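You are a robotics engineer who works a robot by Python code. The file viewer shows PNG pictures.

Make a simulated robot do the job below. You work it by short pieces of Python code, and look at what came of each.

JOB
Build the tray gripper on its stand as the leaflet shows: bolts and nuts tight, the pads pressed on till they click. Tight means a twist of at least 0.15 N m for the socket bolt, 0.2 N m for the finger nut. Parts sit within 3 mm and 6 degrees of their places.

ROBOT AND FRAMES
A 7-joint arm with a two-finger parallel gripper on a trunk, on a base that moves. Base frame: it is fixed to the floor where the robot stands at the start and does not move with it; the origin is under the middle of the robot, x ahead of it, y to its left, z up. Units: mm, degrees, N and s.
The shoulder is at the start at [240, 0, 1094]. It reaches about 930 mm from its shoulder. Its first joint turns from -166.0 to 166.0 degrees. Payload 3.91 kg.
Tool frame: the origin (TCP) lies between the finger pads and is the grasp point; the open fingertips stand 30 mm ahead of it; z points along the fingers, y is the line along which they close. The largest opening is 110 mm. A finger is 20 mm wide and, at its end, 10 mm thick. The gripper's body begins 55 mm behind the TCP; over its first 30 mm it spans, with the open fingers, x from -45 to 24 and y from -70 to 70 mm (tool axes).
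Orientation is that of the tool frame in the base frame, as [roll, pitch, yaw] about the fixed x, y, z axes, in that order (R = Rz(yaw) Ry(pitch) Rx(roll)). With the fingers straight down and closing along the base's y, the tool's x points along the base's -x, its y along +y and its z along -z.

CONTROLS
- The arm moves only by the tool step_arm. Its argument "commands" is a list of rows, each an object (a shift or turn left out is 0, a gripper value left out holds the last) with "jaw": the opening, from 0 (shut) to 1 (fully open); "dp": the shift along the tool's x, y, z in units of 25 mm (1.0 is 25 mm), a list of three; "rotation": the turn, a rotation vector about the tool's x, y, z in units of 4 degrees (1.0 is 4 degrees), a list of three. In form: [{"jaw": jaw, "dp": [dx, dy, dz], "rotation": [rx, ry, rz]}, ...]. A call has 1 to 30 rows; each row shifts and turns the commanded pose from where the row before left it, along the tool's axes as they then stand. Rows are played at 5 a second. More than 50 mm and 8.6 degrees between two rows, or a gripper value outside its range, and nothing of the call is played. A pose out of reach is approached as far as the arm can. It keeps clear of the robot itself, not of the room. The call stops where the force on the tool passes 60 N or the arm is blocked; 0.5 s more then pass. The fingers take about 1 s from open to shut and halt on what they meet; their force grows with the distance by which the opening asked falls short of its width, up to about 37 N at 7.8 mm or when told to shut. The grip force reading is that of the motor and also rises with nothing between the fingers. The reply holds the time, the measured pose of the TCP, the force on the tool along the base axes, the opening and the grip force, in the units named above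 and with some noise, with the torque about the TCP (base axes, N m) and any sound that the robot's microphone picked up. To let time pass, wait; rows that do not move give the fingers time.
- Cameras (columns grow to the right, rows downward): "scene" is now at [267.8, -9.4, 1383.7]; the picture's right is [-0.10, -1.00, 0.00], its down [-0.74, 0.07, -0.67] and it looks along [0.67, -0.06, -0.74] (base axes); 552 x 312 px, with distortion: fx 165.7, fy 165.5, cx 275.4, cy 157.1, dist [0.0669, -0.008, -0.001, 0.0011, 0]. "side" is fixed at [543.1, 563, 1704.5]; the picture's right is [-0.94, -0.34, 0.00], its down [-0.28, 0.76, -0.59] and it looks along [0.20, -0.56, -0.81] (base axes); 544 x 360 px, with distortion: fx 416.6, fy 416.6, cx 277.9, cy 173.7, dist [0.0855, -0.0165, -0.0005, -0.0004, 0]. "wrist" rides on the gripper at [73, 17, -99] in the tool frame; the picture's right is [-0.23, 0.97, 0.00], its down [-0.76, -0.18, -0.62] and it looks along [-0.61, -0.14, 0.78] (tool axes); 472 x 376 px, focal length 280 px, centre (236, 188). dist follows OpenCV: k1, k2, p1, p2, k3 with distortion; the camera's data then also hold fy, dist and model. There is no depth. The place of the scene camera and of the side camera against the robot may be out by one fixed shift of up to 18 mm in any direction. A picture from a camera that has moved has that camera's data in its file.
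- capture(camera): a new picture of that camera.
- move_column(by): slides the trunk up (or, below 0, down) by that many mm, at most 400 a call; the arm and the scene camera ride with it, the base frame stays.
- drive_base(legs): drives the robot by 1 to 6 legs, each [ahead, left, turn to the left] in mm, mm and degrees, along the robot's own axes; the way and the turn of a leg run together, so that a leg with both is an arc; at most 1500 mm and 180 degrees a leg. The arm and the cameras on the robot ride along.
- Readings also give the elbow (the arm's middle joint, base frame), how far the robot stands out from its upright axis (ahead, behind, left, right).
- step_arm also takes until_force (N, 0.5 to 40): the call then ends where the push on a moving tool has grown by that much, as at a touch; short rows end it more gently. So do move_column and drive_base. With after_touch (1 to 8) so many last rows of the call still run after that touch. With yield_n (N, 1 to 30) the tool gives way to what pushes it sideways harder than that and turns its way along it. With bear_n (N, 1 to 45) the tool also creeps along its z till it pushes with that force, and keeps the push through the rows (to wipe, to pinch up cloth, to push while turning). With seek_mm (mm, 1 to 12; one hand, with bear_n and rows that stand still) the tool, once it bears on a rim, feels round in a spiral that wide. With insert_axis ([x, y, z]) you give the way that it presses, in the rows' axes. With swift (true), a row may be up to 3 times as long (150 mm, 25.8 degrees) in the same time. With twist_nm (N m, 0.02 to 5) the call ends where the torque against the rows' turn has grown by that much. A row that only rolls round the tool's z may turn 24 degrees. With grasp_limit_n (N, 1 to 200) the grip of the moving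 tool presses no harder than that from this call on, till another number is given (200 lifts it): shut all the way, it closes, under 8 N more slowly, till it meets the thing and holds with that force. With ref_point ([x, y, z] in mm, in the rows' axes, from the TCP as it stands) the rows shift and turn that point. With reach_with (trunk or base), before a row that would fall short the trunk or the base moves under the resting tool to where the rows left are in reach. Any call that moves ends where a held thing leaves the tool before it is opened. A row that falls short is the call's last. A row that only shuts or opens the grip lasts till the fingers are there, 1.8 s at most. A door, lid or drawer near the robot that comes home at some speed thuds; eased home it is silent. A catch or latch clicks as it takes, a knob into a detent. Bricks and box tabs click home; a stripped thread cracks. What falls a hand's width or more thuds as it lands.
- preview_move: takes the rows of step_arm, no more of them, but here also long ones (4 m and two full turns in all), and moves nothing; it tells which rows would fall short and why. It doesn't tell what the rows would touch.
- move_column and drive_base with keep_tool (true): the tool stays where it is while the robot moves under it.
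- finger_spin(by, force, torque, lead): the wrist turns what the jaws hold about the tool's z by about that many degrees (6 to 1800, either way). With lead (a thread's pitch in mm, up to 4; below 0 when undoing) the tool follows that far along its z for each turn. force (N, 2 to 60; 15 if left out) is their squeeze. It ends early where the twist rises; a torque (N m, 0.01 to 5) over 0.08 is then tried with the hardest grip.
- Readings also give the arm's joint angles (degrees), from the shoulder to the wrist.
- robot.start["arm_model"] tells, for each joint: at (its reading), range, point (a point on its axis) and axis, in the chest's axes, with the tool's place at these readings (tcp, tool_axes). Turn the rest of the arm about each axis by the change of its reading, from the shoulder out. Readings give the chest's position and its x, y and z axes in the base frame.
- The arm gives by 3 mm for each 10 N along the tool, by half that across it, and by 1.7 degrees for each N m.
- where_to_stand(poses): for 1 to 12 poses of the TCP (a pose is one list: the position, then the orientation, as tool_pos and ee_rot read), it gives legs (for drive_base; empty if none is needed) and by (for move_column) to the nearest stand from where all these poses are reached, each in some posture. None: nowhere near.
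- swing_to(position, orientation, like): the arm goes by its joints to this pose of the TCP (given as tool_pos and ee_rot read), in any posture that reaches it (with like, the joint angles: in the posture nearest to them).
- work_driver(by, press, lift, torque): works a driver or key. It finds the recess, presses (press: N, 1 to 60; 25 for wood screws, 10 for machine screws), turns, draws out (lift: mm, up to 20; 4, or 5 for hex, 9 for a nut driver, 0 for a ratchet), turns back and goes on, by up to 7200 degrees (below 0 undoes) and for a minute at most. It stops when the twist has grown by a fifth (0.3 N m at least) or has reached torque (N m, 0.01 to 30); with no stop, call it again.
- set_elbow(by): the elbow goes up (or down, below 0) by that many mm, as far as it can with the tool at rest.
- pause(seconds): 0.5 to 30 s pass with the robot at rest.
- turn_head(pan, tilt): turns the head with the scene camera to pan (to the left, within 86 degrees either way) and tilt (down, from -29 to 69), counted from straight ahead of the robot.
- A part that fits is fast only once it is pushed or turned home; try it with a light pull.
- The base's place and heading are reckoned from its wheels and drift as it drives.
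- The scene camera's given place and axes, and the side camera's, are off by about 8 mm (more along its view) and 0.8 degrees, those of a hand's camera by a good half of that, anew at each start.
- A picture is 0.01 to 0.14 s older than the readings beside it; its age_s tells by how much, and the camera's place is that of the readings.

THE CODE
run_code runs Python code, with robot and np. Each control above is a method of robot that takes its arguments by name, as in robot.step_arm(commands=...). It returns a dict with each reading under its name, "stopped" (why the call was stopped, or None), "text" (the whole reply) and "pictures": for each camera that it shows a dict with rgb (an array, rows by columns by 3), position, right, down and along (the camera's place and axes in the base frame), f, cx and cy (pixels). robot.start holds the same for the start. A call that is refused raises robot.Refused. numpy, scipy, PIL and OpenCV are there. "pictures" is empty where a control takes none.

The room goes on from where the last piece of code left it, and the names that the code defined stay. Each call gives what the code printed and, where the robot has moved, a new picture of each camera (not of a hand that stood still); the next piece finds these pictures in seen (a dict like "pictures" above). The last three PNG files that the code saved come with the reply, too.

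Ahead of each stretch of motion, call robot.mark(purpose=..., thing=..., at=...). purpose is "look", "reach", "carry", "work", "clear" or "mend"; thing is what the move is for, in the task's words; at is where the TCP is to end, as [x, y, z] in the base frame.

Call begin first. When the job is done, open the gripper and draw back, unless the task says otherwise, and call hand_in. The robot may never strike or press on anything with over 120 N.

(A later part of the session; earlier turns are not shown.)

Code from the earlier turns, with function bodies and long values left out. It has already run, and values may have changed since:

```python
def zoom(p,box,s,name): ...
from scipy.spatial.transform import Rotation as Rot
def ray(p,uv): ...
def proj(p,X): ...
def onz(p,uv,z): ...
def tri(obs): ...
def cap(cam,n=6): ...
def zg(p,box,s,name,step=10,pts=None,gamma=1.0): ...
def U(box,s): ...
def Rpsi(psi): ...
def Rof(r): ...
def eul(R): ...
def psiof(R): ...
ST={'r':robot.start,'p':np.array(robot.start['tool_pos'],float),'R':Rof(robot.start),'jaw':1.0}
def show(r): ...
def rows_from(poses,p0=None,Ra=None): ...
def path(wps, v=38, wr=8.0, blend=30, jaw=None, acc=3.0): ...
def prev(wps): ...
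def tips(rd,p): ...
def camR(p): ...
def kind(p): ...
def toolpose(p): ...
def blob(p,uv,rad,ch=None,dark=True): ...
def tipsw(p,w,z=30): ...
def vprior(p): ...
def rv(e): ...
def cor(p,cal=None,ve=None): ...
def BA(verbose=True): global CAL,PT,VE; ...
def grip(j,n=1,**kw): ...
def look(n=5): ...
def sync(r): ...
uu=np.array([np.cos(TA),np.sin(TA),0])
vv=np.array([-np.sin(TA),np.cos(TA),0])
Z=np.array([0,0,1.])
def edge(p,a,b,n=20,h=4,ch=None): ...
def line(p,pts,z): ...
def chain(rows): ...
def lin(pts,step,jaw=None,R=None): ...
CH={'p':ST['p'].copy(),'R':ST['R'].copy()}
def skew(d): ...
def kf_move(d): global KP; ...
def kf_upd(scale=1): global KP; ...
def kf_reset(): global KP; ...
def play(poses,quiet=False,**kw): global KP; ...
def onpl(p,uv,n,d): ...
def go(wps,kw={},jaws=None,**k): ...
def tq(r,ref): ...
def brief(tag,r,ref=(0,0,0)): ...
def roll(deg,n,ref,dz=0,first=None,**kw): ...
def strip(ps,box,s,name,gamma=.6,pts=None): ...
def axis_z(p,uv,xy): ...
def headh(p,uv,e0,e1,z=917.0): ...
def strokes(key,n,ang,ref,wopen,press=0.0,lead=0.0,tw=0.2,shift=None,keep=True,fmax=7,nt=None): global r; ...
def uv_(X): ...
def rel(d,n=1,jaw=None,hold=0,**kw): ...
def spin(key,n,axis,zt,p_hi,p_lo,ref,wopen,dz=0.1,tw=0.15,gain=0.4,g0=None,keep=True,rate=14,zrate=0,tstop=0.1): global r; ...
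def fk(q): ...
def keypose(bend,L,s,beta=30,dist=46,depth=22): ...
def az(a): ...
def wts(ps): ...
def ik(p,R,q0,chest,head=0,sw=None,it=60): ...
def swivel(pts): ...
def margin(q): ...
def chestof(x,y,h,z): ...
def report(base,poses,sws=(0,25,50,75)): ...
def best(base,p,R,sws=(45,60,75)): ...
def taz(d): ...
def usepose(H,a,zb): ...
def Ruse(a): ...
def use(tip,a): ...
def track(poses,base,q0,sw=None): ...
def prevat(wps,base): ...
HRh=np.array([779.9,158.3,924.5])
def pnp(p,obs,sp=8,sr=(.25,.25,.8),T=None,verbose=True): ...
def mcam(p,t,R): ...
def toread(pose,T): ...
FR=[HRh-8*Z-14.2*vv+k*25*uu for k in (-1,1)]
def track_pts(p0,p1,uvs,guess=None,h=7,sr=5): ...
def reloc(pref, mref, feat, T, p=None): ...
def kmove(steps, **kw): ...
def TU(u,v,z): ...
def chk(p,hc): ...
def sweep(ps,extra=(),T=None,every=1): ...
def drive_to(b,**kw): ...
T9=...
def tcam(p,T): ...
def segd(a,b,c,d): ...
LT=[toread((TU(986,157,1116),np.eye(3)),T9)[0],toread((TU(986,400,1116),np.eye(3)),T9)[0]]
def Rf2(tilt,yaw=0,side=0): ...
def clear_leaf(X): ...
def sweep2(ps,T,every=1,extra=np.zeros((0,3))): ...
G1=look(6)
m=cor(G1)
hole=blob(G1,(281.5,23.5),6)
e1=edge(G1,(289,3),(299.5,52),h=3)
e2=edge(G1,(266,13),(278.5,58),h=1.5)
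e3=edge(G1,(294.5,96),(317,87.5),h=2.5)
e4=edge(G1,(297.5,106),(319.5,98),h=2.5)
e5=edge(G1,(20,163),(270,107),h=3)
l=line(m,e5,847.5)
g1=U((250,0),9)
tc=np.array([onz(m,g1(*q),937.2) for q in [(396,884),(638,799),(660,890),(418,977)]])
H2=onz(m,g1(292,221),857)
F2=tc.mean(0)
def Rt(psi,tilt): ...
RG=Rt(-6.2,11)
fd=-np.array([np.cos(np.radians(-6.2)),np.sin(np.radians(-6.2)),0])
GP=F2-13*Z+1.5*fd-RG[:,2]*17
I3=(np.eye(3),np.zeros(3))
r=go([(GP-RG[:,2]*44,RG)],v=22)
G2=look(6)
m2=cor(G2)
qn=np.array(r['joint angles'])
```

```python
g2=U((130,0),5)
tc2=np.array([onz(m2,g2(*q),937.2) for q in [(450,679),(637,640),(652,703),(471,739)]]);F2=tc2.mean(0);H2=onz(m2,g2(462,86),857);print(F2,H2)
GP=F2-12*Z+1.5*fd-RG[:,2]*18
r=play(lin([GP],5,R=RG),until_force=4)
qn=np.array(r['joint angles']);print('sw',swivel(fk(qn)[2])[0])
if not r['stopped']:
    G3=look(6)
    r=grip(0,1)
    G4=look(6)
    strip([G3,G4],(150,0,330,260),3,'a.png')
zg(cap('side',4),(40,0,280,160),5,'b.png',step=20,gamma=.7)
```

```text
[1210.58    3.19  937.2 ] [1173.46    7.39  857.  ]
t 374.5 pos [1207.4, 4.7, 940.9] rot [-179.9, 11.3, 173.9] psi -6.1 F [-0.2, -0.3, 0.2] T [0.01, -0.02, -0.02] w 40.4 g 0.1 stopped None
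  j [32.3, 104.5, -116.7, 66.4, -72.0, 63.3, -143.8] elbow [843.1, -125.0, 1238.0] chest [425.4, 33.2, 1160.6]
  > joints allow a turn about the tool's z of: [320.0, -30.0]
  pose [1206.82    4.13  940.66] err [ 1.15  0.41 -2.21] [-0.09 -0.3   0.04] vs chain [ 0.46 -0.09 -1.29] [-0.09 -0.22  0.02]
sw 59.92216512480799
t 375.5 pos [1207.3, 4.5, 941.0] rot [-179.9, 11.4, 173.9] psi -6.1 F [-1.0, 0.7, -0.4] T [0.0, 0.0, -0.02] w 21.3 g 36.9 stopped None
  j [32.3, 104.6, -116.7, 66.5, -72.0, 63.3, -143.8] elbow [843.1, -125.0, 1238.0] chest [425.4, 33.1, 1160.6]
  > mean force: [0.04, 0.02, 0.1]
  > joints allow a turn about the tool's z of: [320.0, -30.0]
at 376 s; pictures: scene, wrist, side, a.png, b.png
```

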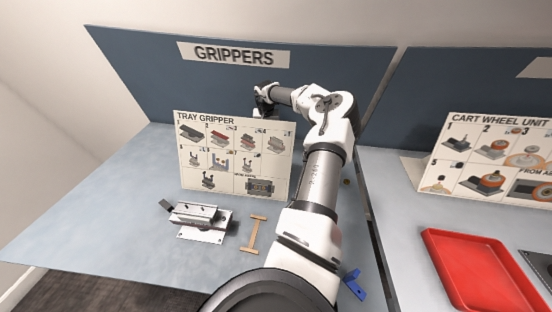

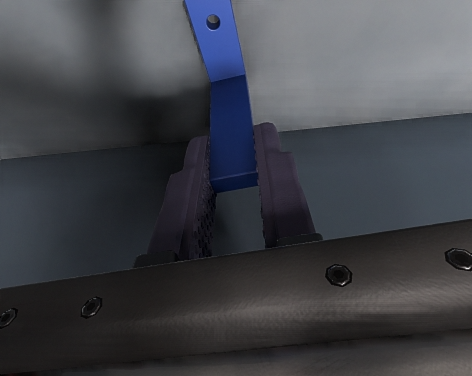

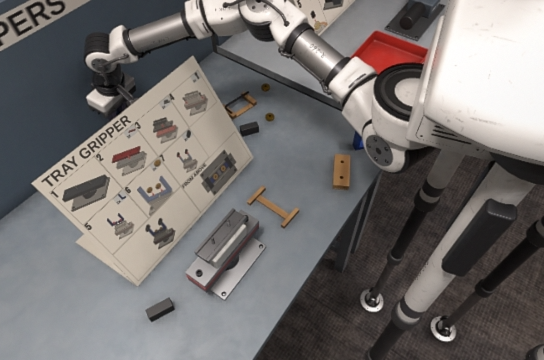

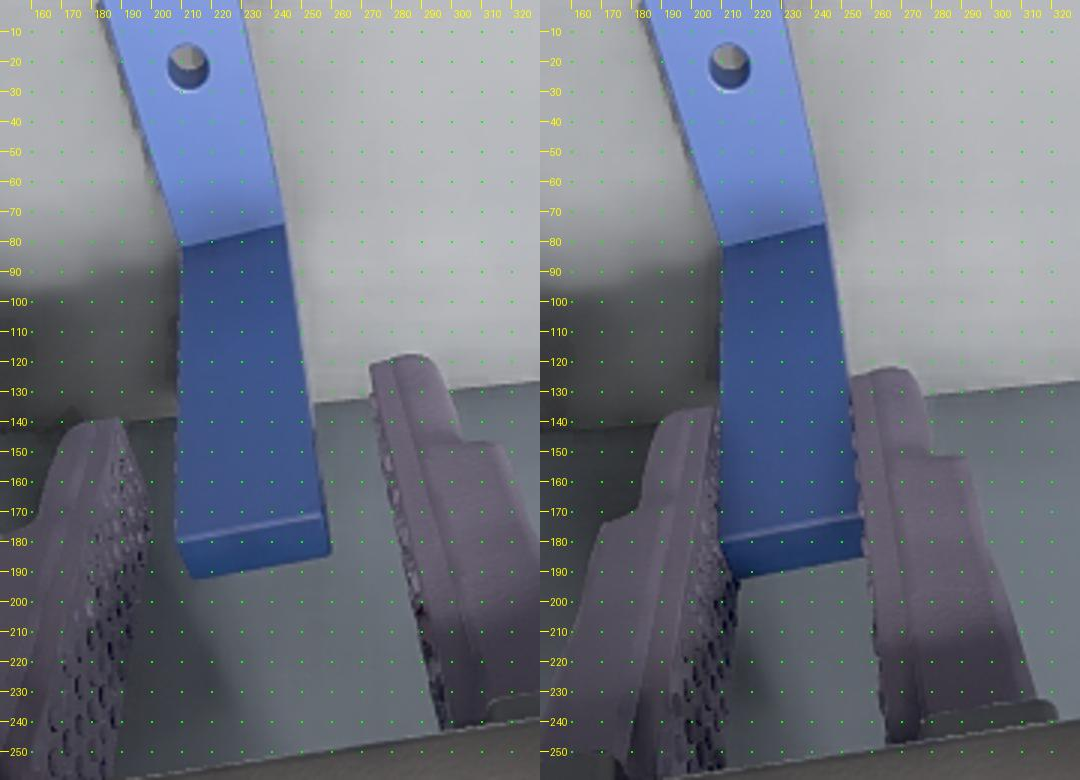

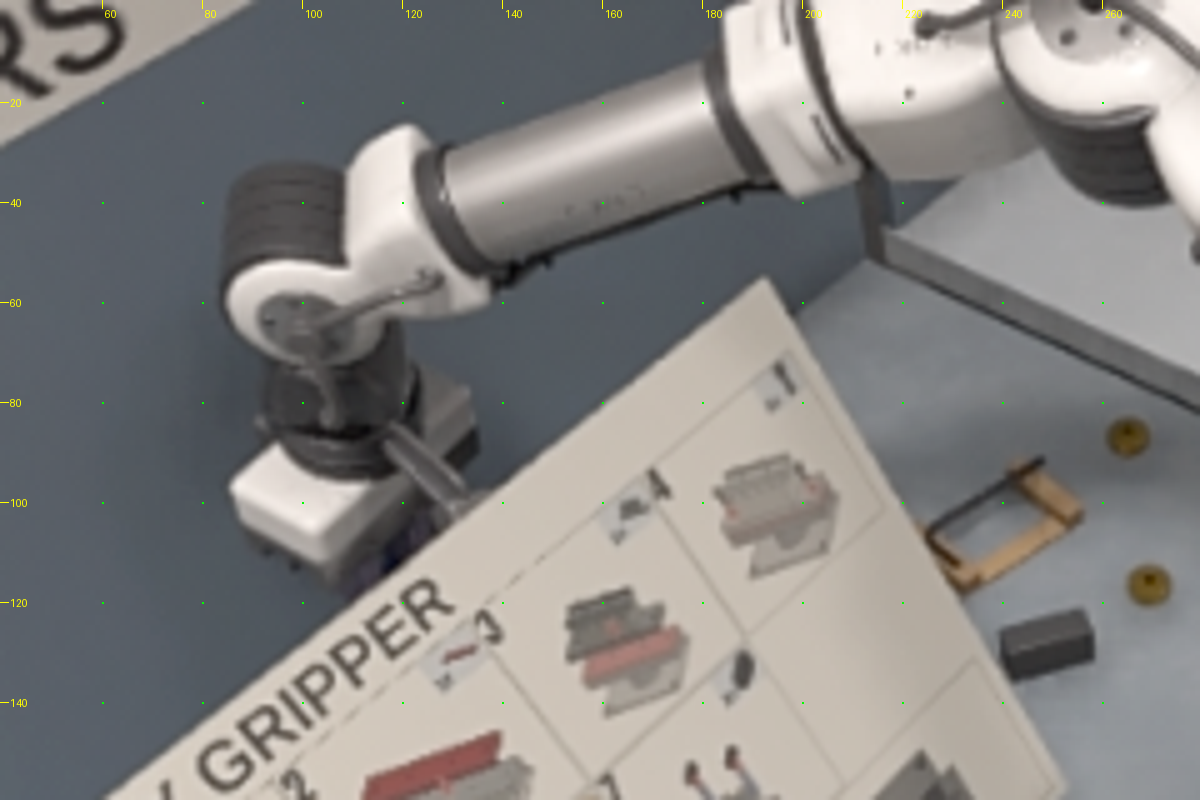

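```python
m4=cor(G4);m3=cor(G3)
hp=blob(G4,(212.2,21.7),9);print(hp)
zg(G4,(180,0,260,90),10,'a.png',step=10,gamma=.7)
tG=(m3['tcp']+m4['tcp']+ST['p'])/3;RGm=Rot.from_matrix([m3['tR'],m4['tR'],ST['R']]).mean().as_matrix()
mm=mcam(G4,tG,RGm)
Hh=onz(mm,(212.2,22),857.2);print(Hh,H2,tG)
fH=RGm.T@(Hh-tG);fZ=RGm.T@Z;print(fH,fZ)
for a,b in [((186,2),(208,72)),((230.5,2),(242.5,68))]: print(line(mm,edge(G4,a,b,h=2.5),857.2))
W=[(ST['p']+30*Z-6*uu,RG),(TU(1125,325,1245),Rt(-25,11))]
ST['p']=CH['p'].copy();ST['R']=CH['R'].copy()
FP=np.array([fH+RGm.T@(a*fd+b*Z) for a in (17,-42) for b in (-10,0)])
ps=path(W,v=30,blend=20);sweep2(ps,T9,2,FP);prev(W)
for o in track(ps,(284.2,33.5,.7,1160),qn)[::3]: print(o[0].round(0),np.round(segd(o[2][5],o[2][3],*LT)))
```

```text
(np.float64(213.41841961707848), np.float64(22.82541013052329))
[1173.02    6.95  857.2 ] [1173.46    7.39  857.  ] [1206.76    3.99  940.73]
[49.65 -0.59 75.23] [-0.2  -0.   -0.98]
(array([1177.66,   -4.07,  857.2 ]), np.float64(-6.277748881999059), np.float64(0.06256973575502803))
(array([1183.96,   17.17,  857.2 ]), np.float64(-5.807270892881189), np.float64(0.1277135174028718))
[1161.  295.  949.] leaf 51 wall 13 zmin 856
[1153.  297.  995.] leaf 39 wall 22 zmin 902
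[1146.  302. 1050.] leaf 40 wall 34 zmin 957
[1139.  306. 1106.] leaf 64 wall 42 zmin 1012
[1131.  310. 1161.] leaf 100 wall 45 zmin 1067
[1124.  315. 1216.] leaf 85 wall 49 zmin 1122
[1120.  317. 1244.] leaf 89 wall 50 zmin 1150
[1120.  317. 1244.] leaf 89 wall 50 zmin 1150
every row is in reach
[  32.  105. -116.   66.  -71.   64. -145.] [ 73. 147.]
[  33.  112. -113.   68.  -68.   70. -141.] [130. 129.]
[  33.  118. -110.   66.  -64.   77. -136.] [196. 129.]
[  30.  124. -109.   60.  -60.   85. -133.] [258. 166.]
[  27.  127. -108.   53.  -59.   92. -132.] [293. 208.]
at 376 s; pictures: scene, wrist, side, a.png
```

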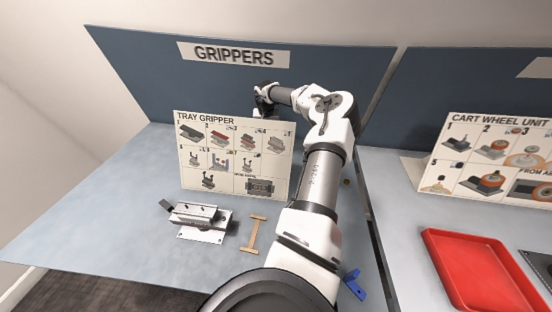

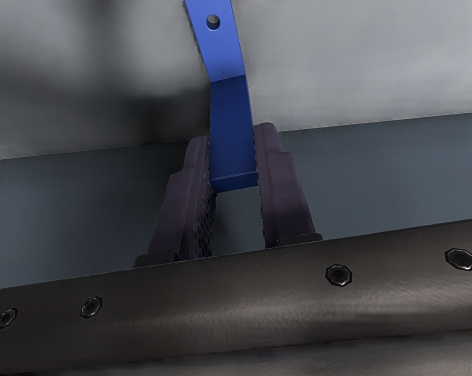

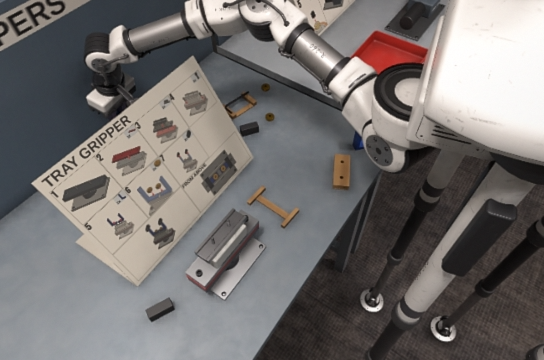

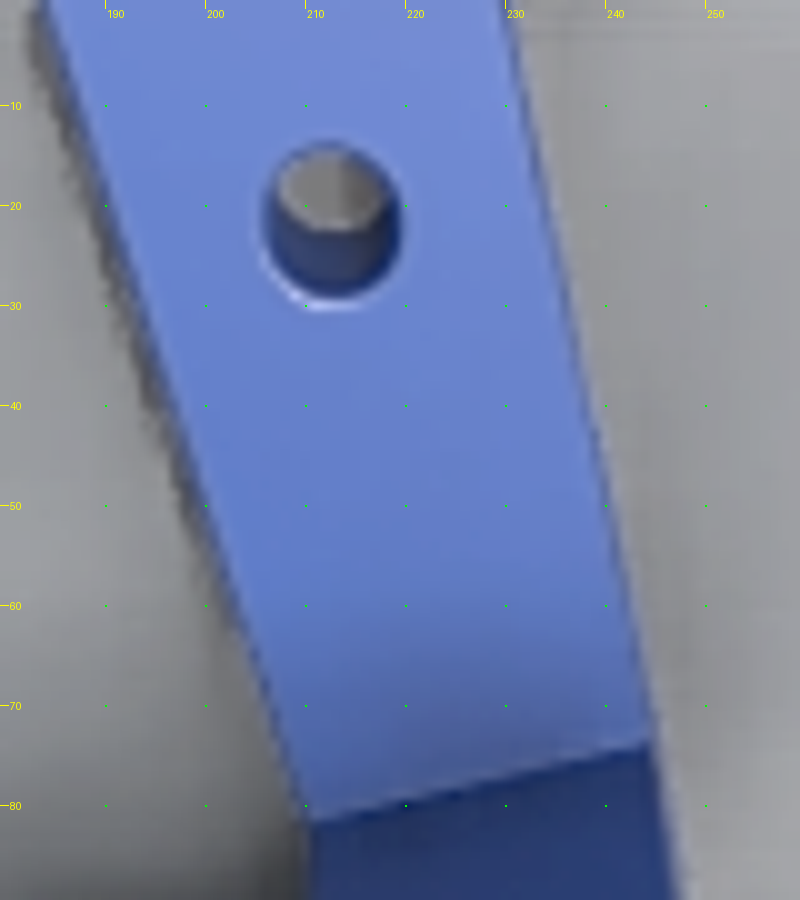

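```python
fH=RGm.T@(onz(mm,(212.6,21.6),857.2)-tG)
fF=RGm.T@(-np.array([np.cos(np.radians(-6.05)),np.sin(np.radians(-6.05)),0]))
def Rfin(a): f=az(a);return np.stack([f,np.cross(Z,f),Z],1)@np.stack([fF,np.cross(fZ,fF),fZ],1).T
def fin(h,a): R=Rfin(a);return np.array(h)-R@fH,R
SR=np.array([792.7,208.2,984.5]);SL=np.array([804.6,254.7,984.5])
robot.mark(purpose='carry',thing='blue finger onto the right stud',at=fin(SR-11.3*Z,90)[0].round().tolist())
W=[(ST['p']+30*Z-6*uu,RG),(TU(1122,345,1243),Rt(-25,11))]
r=go(W,v=34,blend=20)
if not r['stopped'] and r['tool_pos'][2]>1230:
    r=drive_to((125,30,0.7))
    print(uv_(ST['p']))
    W=[toread((TU(890,345,1232),Rfin(150)),T9),toread(fin(SR+28*uu+30*vv+45*Z,90),T9)]
    ST['p']=CH['p'].copy();ST['R']=CH['R'].copy()
    ps=path(W,v=32,blend=30);sweep2(ps,T9,2,FP);prev(W)
    print(proj(mcam(G4,*fin(SR+28*uu+30*vv+45*Z,90)),[SR,SR-21*Z,HRh]))
```

```text
t 378.3 pos [1172.2, 53.4, 1245.8] rot [180.0, 11.1, 155.3] psi -24.7 F [0.9, 0.0, -0.5] T [0.01, 0.02, -0.01] w 21.3 g 36.7 stopped None
  j [27.1, 118.5, -90.4, 53.5, -75.3, 99.7, -127.0] elbow [824.1, -73.2, 1333.7] chest [425.3, 33.2, 1160.8]
  > joints allow a turn about the tool's z of: [300.0, -40.0]
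  pose [1172.23   54.14 1245.33] err [-0.32 -0.99  2.33] [-0.   -0.05  0.24] vs chain [-0.32 -0.99  2.33] [-0.   -0.05  0.24]
t 380.2 pos [1015.3, 53.6, 1245.1] rot [-179.9, 11.1, 155.5] psi -24.5 F [0.0, -0.7, -1.6] T [0.01, 0.02, 0.01] w 21.3 g 36.7 stopped None
  j [27.1, 118.5, -90.4, 53.5, -75.3, 99.6, -127.0] elbow [666.9, -78.4, 1333.4] chest [269.0, 30.7, 1161.8]
[128.4, 29.9, 1.0]
[ 969.75  304.   1244.65]
[ 957.  302. 1242.] leaf 41 wall 212 zmin 1149
[ 915.  329. 1236.] leaf 71 wall 244 zmin 1142
[ 872.  351. 1217.] leaf 100 wall 278 zmin 1124
[ 835.  364. 1187.] leaf 119 wall 309 zmin 1094
[ 799.  376. 1158.] leaf 138 wall 344 zmin 1064
[ 763.  389. 1128.] leaf 157 wall 385 zmin 1034
[ 744.  395. 1113.] leaf 167 wall 406 zmin 1019
[ 744.  395. 1113.] leaf 167 wall 406 zmin 1019
every row is in reach
[[187.54  52.38]
 [189.38  39.96]
 [209.81  76.06]]
at 380 s; pictures: scene, wrist, side
```

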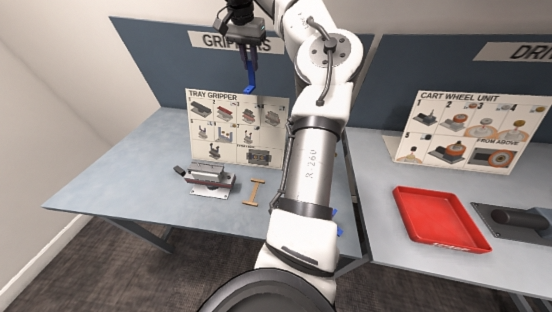

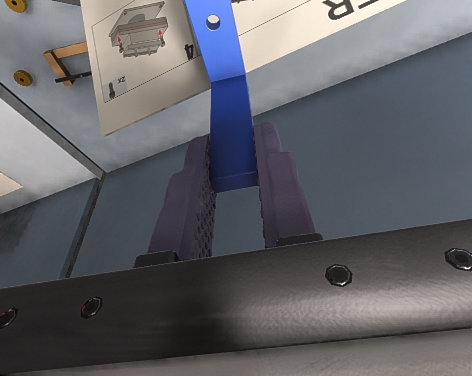

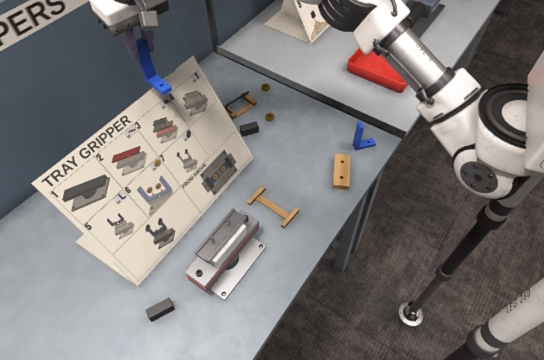

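```python
W=[toread((TU(890,345,1232),Rfin(150)),T9),toread(fin(SR+36*uu+28*vv+42*Z,90),T9)]
r=go(W,v=32,blend=30)
G5=look(8);m=tcam(G5,T9)
RE=[SR-21*Z-36*vv+a*uu+b*Z for a,b in [(-18.3,4),(18.3,4)]]
zg(G5,(90,0,290,160),6,'a.png',step=10,gamma=.8,pts=proj(m,[SR,SR-21*Z,SL,HRh]+FR+RE))
```

```text
t 383.2 pos [831.5, 198.4, 1110.6] rot [180.0, 11.2, 75.5] psi -104.5 F [0.3, 0.3, 0.8] T [-0.03, -0.01, 0.04] w 21.3 g 36.9 stopped None
  j [27.7, 114.1, -89.5, 95.2, -67.4, 99.4, -7.6] elbow [679.1, -86.6, 1307.3] chest [268.7, 32.3, 1160.9]
  > joints allow a turn about the tool's z of: [180.0, -160.0]
  pose [ 832.06  198.56 1110.74] err [-0.47 -0.37 -0.64] [-0.05 -0.01 -0.2 ] vs chain [-0.47 -0.37 -0.64] [-0.05 -0.01 -0.2 ]
at 383 s; pictures: scene, wrist, side, a.png
```

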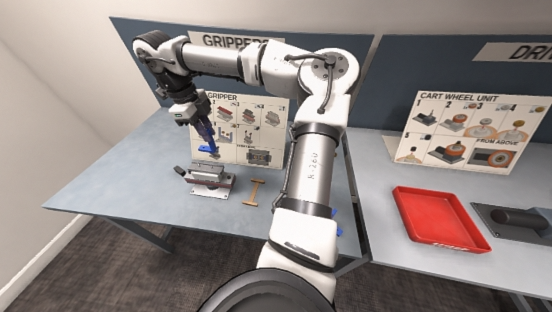

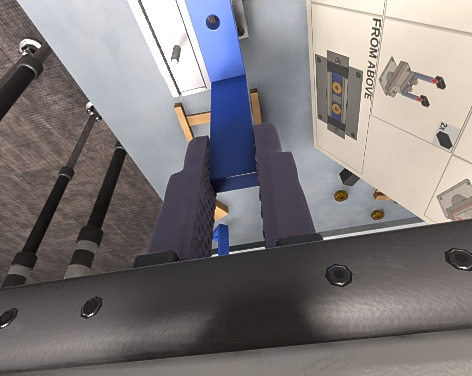

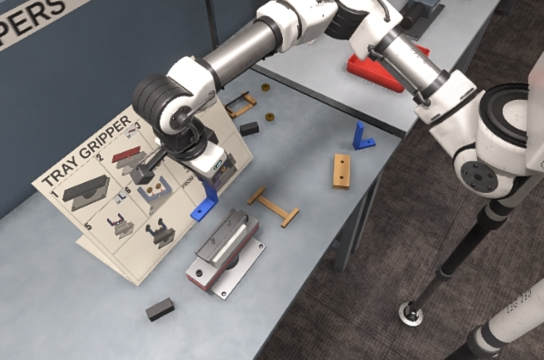

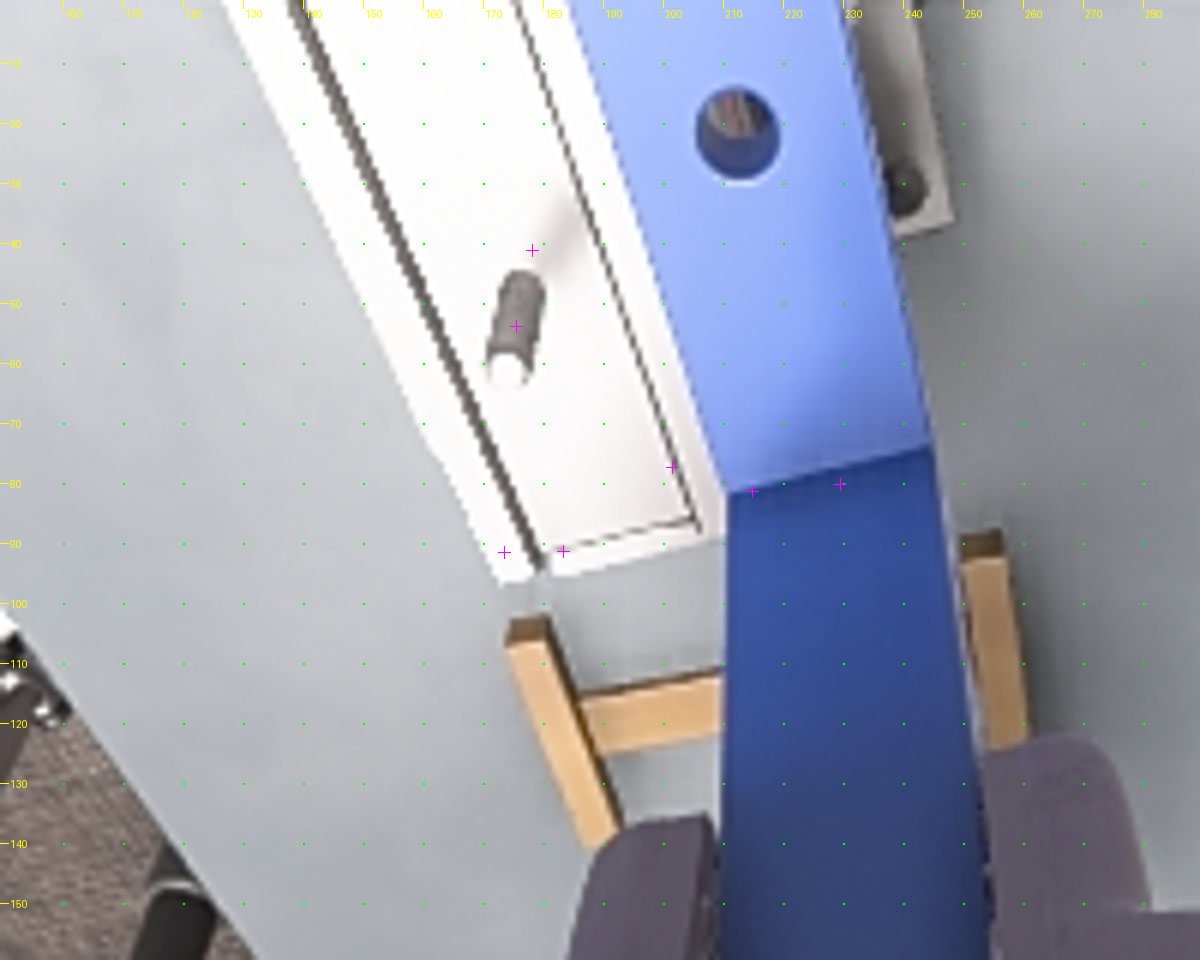

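```python
n1=blob(G5,(340,195),9,ch=2);n2=blob(G5,(377,214),9,ch=2);print(n1,n2)
t,R,T10=pnp(G5,[(SR,(174.2,61.4),.4),(SR-21*Z,(176.2,47.5),.8),(RE[0],(172.6,97),1),(FR[0],(181.3,95.5),.8),(PT['stand_footBR'],(247.8,36.3),.8),(PT['leaf_BR'],(314,147),1),(PT['nut1']-6*Z,n1,1.2),(PT['nut2']-6*Z,n2,1.2)],sp=10,T=T9)
m5=mcam(G5,t,R)
def dline(p,a,b,n=25,h=3):
    from scipy.ndimage import map_coordinates
    g=p['rgb'].astype(float).mean(2);a=np.array(a,float);b=np.array(b,float);d=(b-a)/np.linalg.norm(b-a);nn=np.array([-d[1],d[0]]);ss=np.arange(-h,h+.01,.25);out=[]
    for s in np.linspace(0,1,n):
        q=a+s*(b-a);xy=q+ss[:,None]*nn;pr=map_coordinates(g,[xy[:,1],xy[:,0]],order=1);w=np.clip(pr.max()-pr-.2*np.ptp(pr),0,None);out.append(q+nn*(w@ss)/w.sum())
    return np.array(out)
for a,b in [((139,2),(178,91)),((175.5,2),(204,83))]:
    l=line(m5,dline(G5,a,b),965.5);print(uv_(l[0]),l[1]+104.4,l[2])
print('stud',uv_(onz(m5,(174.2,61.4),984.5)),uv_(SR),uv_(onz(m5,(176.2,47.5),963.5)),'rail end',uv_(onz(m5,(194,88.5),963.5)))
print('finger az',taz(R@fF),R@fZ)
zg(G5,(160,35,200,75),20,'a.png',step=10,gamma=2.0,pts=proj(m5,[SR]+[SR+3*az(a) for a in range(0,360,45)]+[SR-21*Z+3*az(a) for a in range(0,360,45)]))
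zg(G5,(280,100,420,240),6,'b.png',step=10,gamma=.8,pts=proj(m5,[PT[k] for k in ('nut1','nut2','leaf_BR','pad1')]))
```

```text
(np.float64(340.6413211451321), np.float64(195.2191256973729)) (np.float64(377.2696708325999), np.float64(214.47544446400283))
pnp [ 4.27  3.66  0.1   0.04  0.06 -0.1 ] res [[-0.0, -0.1], [0.6, 0.9], [-0.1, 0.0], [1.3, 0.4], [-7.9, -4.6], [0.8, 0.1], [-0.4, 1.1], [-0.6, 0.9]]
[704.03 402.81 965.5 ] -0.05750915753492336 0.08450061699660445
[727.82 400.07 965.5 ] 0.08258166174701387 0.1222999126276114
stud [716.03 398.74 984.5 ] [716.02 398.8  984.5 ] [715.81 399.53 963.5 ] rail end [717.36 363.6  963.5 ]
finger az 89.70401898321843 [0. 0. 1.]
at 383 s; pictures: a.png, b.png
```

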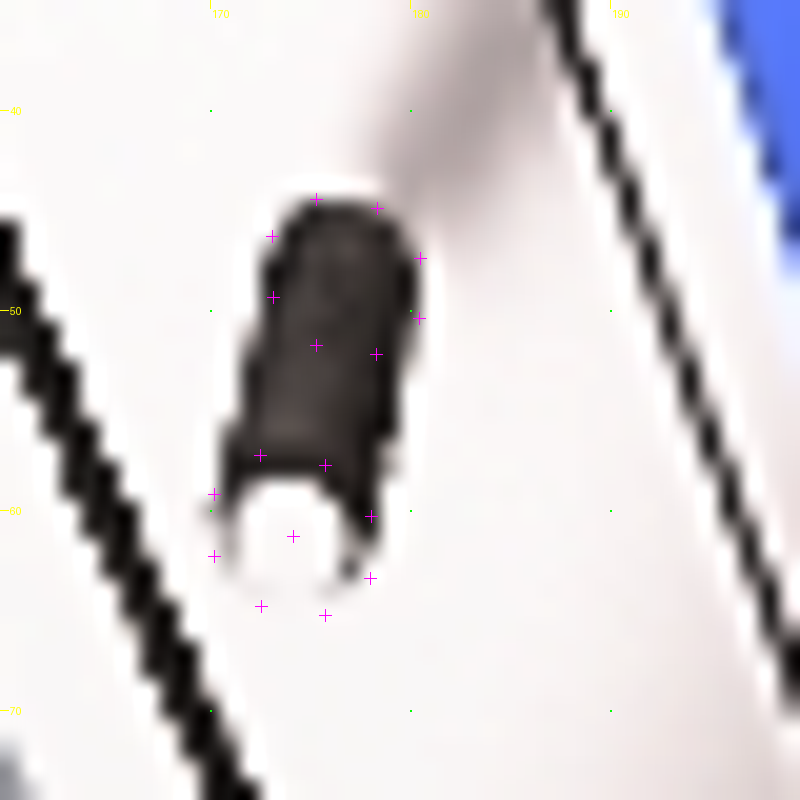

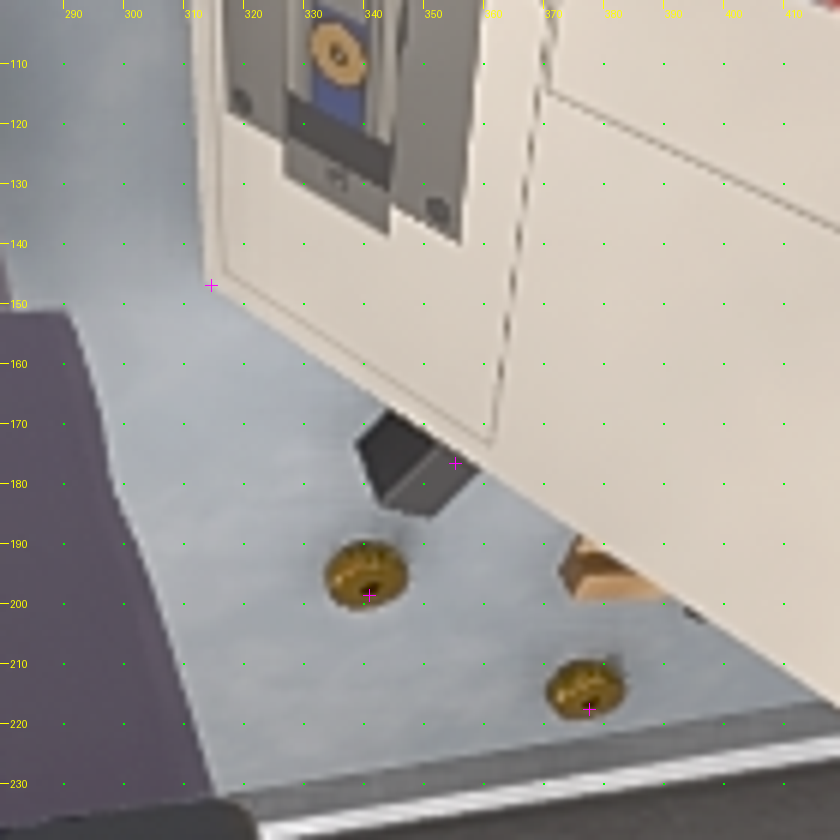

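```python
gb=U((280,100),6)
t,R,T10=pnp(G5,[(SR,(174.0,61.3),.3),(SR-21*Z,(176.5,48.1),.6),(RE[0],(172.6,97),1),(FR[0],(181.8,95.5),.8),(PT['stand_footBR'],(240,31),.8),(PT['leaf_BR'],gb(205,287),1),(PT['nut1'],gb(370,589),.8),(PT['nut2'],gb(590,703),.8)],sp=10,T=T9)
m5=mcam(G5,t,R)
SRm=(onz(m5,(174.0,61.3),984.5)+onz(m5,(176.5,48.1),963.5)+21*Z)/2;print(uv_(SRm))
FT=9.7
W=[toread(fin(SRm+(FT+11)*Z+2*uu+2*vv,90),T10),toread(fin(SRm+(FT+5)*Z,90),T10)]
kf_reset();ST['p']=cor(G5)['tcp'].copy();ST['R']=cor(G5)['tR'].copy()
r=play(path(W,v=14,blend=6))
G6=look(8);m=tcam(G6,T10)
zg(G6,(90,0,400,220),4,'a.png',step=10,gamma=.9,pts=proj(m,[SR,HRh,PT['stand_footBR'],PT['stand_footR'],PT['leaf_BR']]+FR+RE))
zg(cap('side',6),(170,170,290,300),7,'b.png',step=20,gamma=.8)
```

```text
pnp [ 4.12  3.82 -0.01 -0.14 -0.01 -0.16] res [[-0.0, -0.1], [0.1, 0.1], [-0.2, -0.1], [0.5, 0.2], [-0.4, 0.2], [1.0, -0.9], [-0.1, 0.3], [-0.3, 0.2]]
[716.01 398.83 984.5 ]
t 384.9 pos [788.5, 175.9, 1083.5] rot [-179.7, 11.3, 76.2] psi -103.8 F [-0.2, 0.2, -0.3] T [0.02, 0.03, 0.01] w 21.3 g 37.3 stopped None
  j [34.2, 113.4, -88.5, 107.2, -67.5, 95.9, -3.0] elbow [663.4, -122.6, 1303.1] chest [268.7, 32.3, 1160.9]
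  > joints allow a turn about the tool's z of: [180.0, -170.0]
  pose [ 788.66  175.72 1082.93] err [ 1.91 -1.08 -1.  ] [-0.21  0.27  0.17] vs chain [ 1.91 -1.08 -1.  ] [-0.21  0.27  0.17]
at 385 s; pictures: scene, wrist, side, a.png, b.png
```

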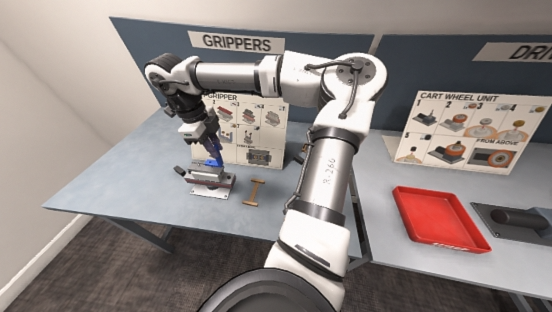

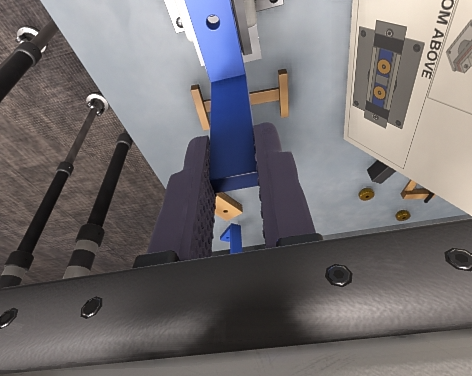

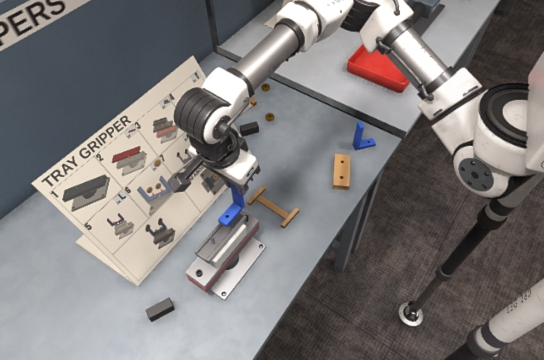

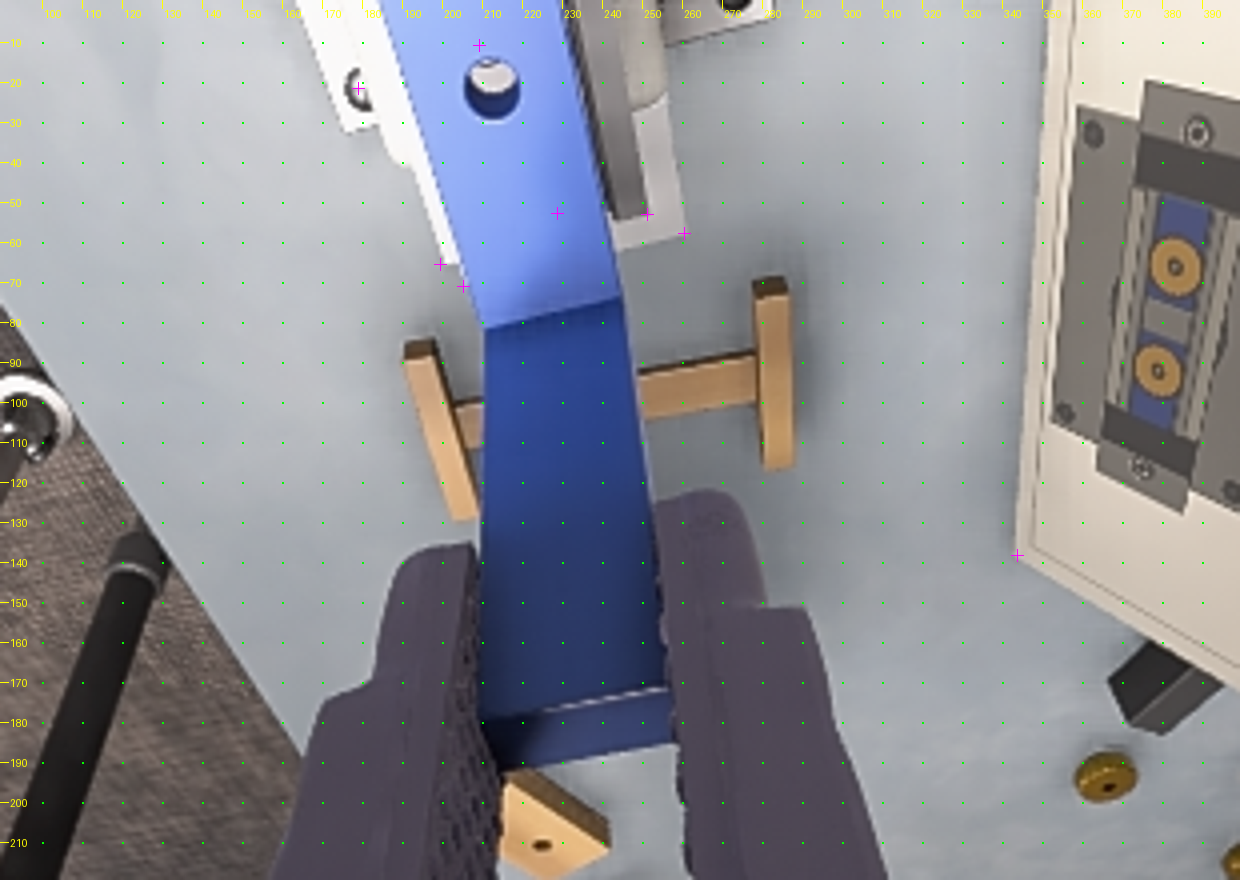

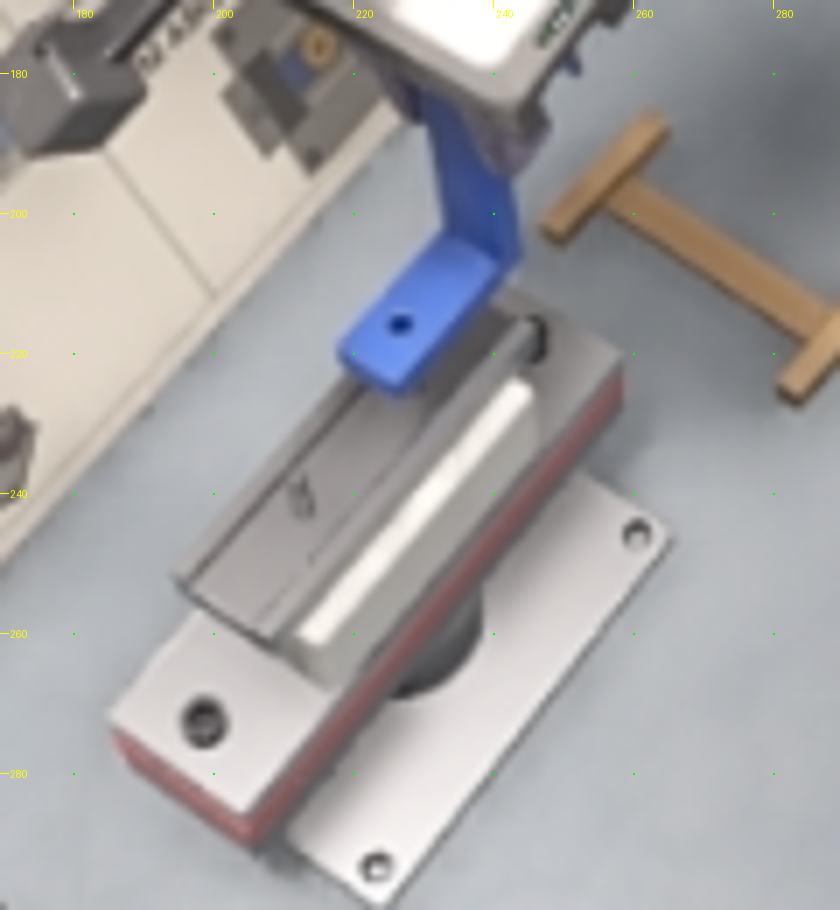

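```python
ga=U((90,0),4)
t,R,T11=pnp(G6,[(RE[0],ga(441,266),.5),(RE[1],ga(648,214),.5),(FR[1],ga(685,235),.6),(PT['stand_footR'],ga(364,88),1),(PT['leaf_BR'],ga(1016,559),1.5),(PT['nut1'],ga(1109,787),.8)],sp=2,T=T10)
m6=mcam(G6,t,R)
hb=t+R@(fH-FT*fZ);print('hole bottom - stud',uv_(hb-SRm),'az',taz(R@fF),R@fZ)
zg(G6,(170,0,270,80),12,'a.png',step=10,gamma=1.2,pts=proj(m6,[SR+3*az(a)-.7*Z for a in range(0,360,30)]+RE+FR))
```

```text
pnp [ 0.09  0.2   0.21  0.04  0.05 -0.03] res [[0.1, -0.1], [0.1, 0.3], [-0.0, -0.3], [-1.0, 0.3], [0.5, -0.9], [-0.0, 0.4]]
hole bottom - stud [ 1.62 -0.78  4.07] az 90.1393446764379 [0.01 0.   1.  ]
at 385 s; pictures: a.png
```

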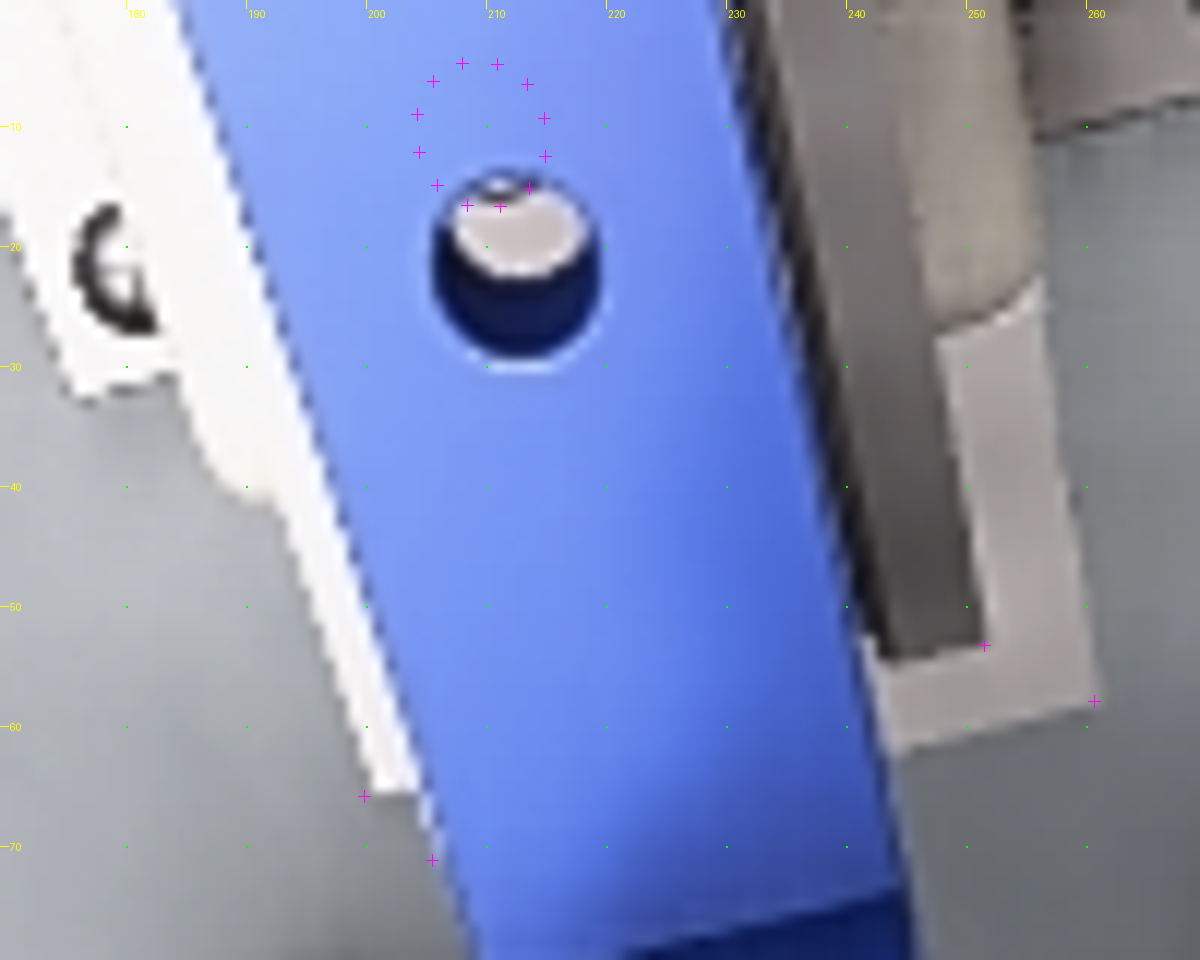

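```python
def smove(steps,ref,**kw):
    # steps: (world shift, world rotvec deg) per row, about a point ref of the tool
    p=ST['p'].copy();R=ST['R'].copy();ps=[]
    for d,w in steps:
        q=p+R@ref+d;R=rv(np.zeros(3)+w)@R;p=q-R@ref;ps.append((p,R,None))
    r=robot.step_arm(commands=rows_from(ps),**kw);sync(r);brief('s',r,ref);kf_reset();return r
w=np.degrees(Rot.from_matrix(Rfin(90)@R.T).as_rotvec())*.7;print(w)
d=-1.3*uu+.7*vv
r=smove([(d/2-.7*Z,w/2)]*2+[(-1*Z,0)]*6+[(-2.2*Z,0)]*6+[(-1*Z,0)]*7,fH-FT*fZ,until_force=4)
G7=look(6);m=tcam(G7,T11);print(uv_(m['tcp']+m['tR']@(fH-FT*fZ)-SRm))
zg(G7,(170,0,280,100),9,'a.png',step=10,gamma=1.0,pts=proj(m,[SR]+RE+FR))
```

```text
[ 0.12 -0.23 -0.1 ]
s t 389.0 [786.6, 178.2, 1062.2] psi -103.9 F [1.0, -1.1, -0.3] T [-0.08, -0.14, -0.05] Tax -0.01 w 21.3 g 36.6 stopped in row 18: the force on the tool changed by as much as was asked; the commanded pose now lies on the row's line, as far along as the tool got []
[  0.23   1.85 -16.57]
at 389 s; pictures: scene, wrist, side, a.png
```

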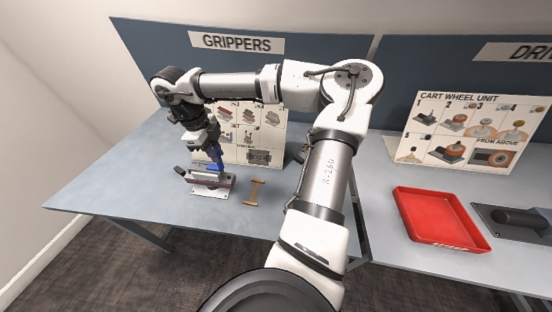

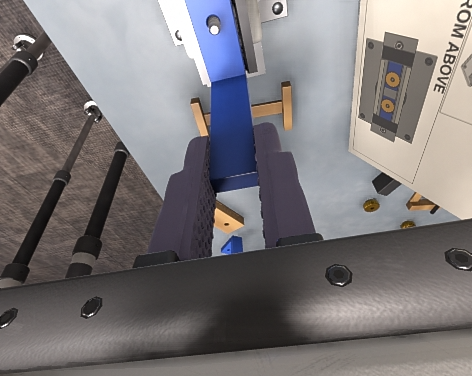

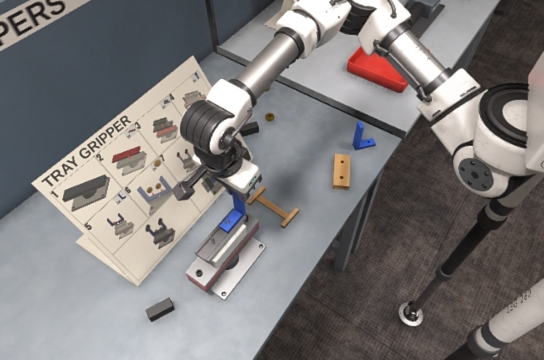

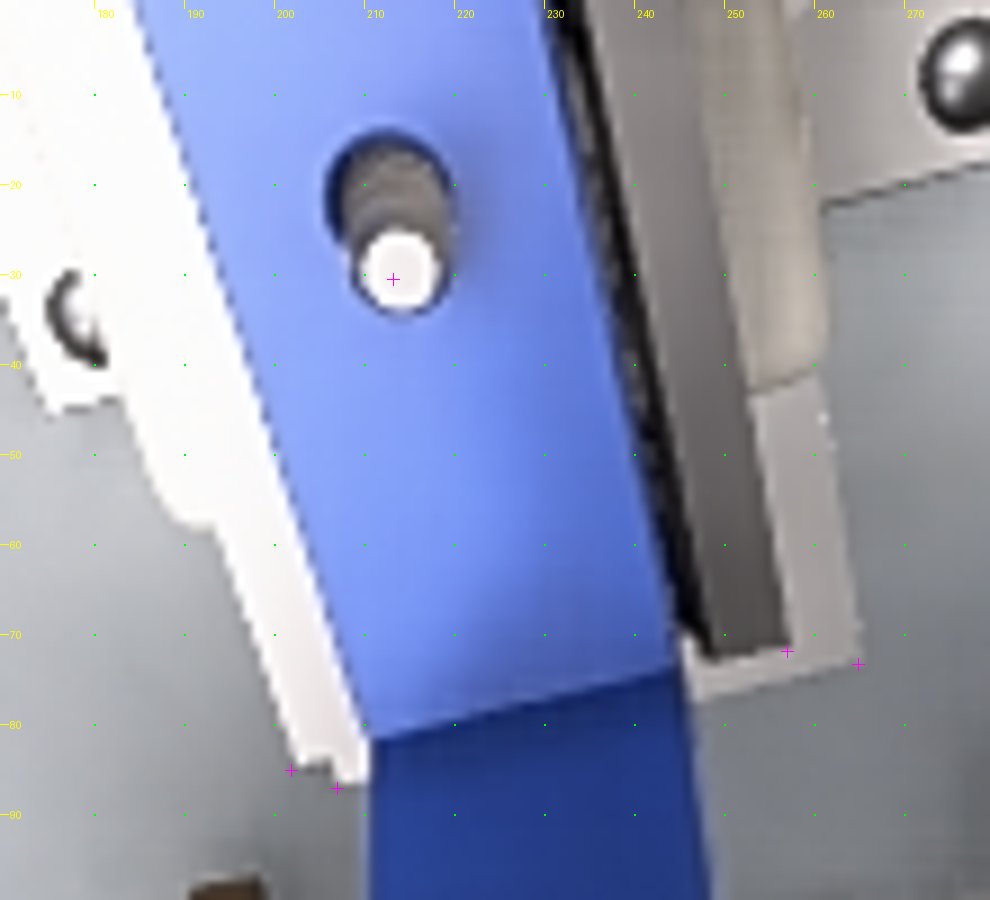

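```python
gc=U((170,0),9)
t,R,T11=pnp(G7,[(RE[0]+.3*uu,gc(299,768),.5),(RE[1],gc(792,649),.5),(FR[1],gc(862,664),.6),(SR,gc(400,270),.3)],sp=2,T=T10)
m7=mcam(G7,t,R);hb=t+R@(fH-FT*fZ);print('hole bottom - stud',uv_(hb-SRm),'az',taz(R@fF),uv_(R@fZ)*57.3)
zt=hb[2]+FT
for nm,a,b,z,h in [('footL',(185,2),(208.5,76),zt,2.5),('footR',(230.3,2),(243.8,70),zt,1.5),('wallR in',(235.3,4),(248.3,70),967.5,1.2),('wallR out',(253.6,47),(257,69),967.5,2)]:
    E=edge(G7,a,b,h=h);l=line(m7,E,z);print(nm,uv_(l[0]-SR),l[1]+104.4,l[2])
zg(cap('side',8),(190,180,270,270),10,'b.png',step=20,gamma=.8)
```

```text
pnp [-0.61 -0.26 -0.39  0.09 -0.03  0.14] res [[-0.1, -0.3], [0.1, -0.1], [-0.0, -0.1], [-0.0, 0.1]]
hole bottom - stud [ -0.3    1.34 -17.12] az 90.25853204892984 [-0.35 -0.44 57.3 ]
footL [-11.23  -5.63  -7.42] 0.07543507715422493 0.08682244540417941
footR [10.51 -9.17 -7.42] 0.514768771987093 0.22853679404693253
wallR in [ 12.74 -14.04 -17.  ] 0.1752396818107229 0.08859023725917338
wallR out [ 18.2  -27.29 -17.  ] -0.48370691314447356 0.11120295533975635
at 389 s; pictures: b.png
```

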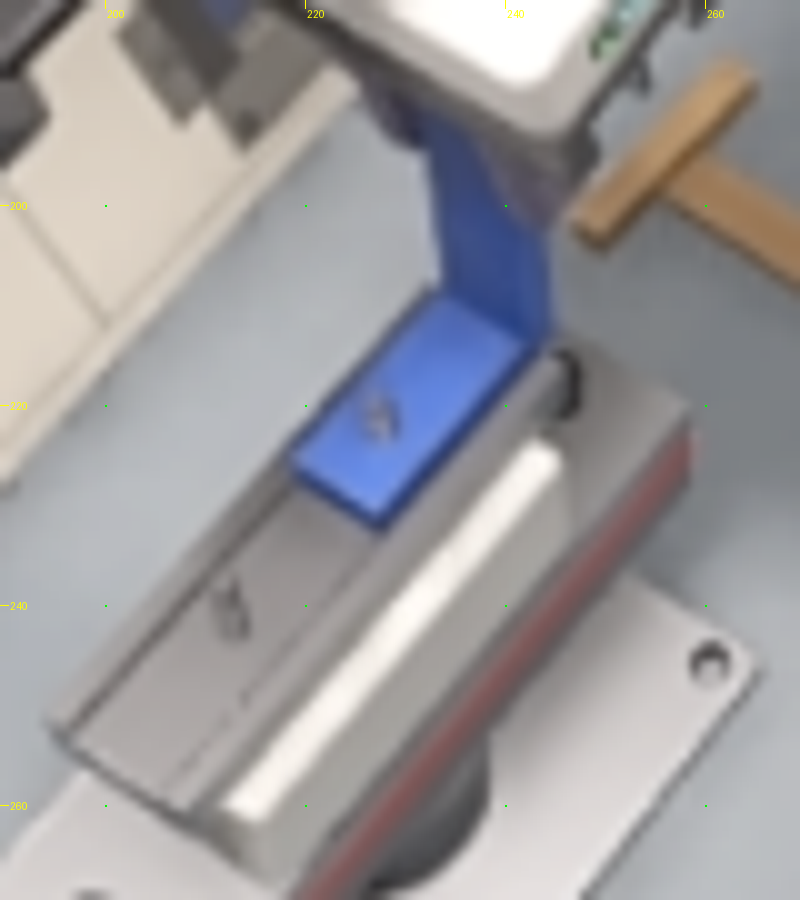

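```python
robot.mark(purpose='work',thing='seat the blue finger in the rail',at=(ST['p']-1*Z).round().tolist())
r=smove([(.35*uu-.4*Z,0)]+[(-.6*Z,0)]*9,fH-FT*fZ,until_force=6)
G8=look(6);m=tcam(G8,T11);print(uv_(m['tcp']+m['tR']@(fH-FT*fZ)-SRm))
strip([G7,G8],(170,0,280,100),6,'a.png',gamma=1.0)
```

```text
s t 391.3 [785.7, 177.2, 1059.4] psi -103.9 F [1.5, 0.0, 4.3] T [-0.01, -0.09, -0.06] Tax -0.01 w 21.3 g 36.2  []
[ -1.02   0.49 -19.49]
at 391 s; pictures: scene, wrist, side, a.png
```

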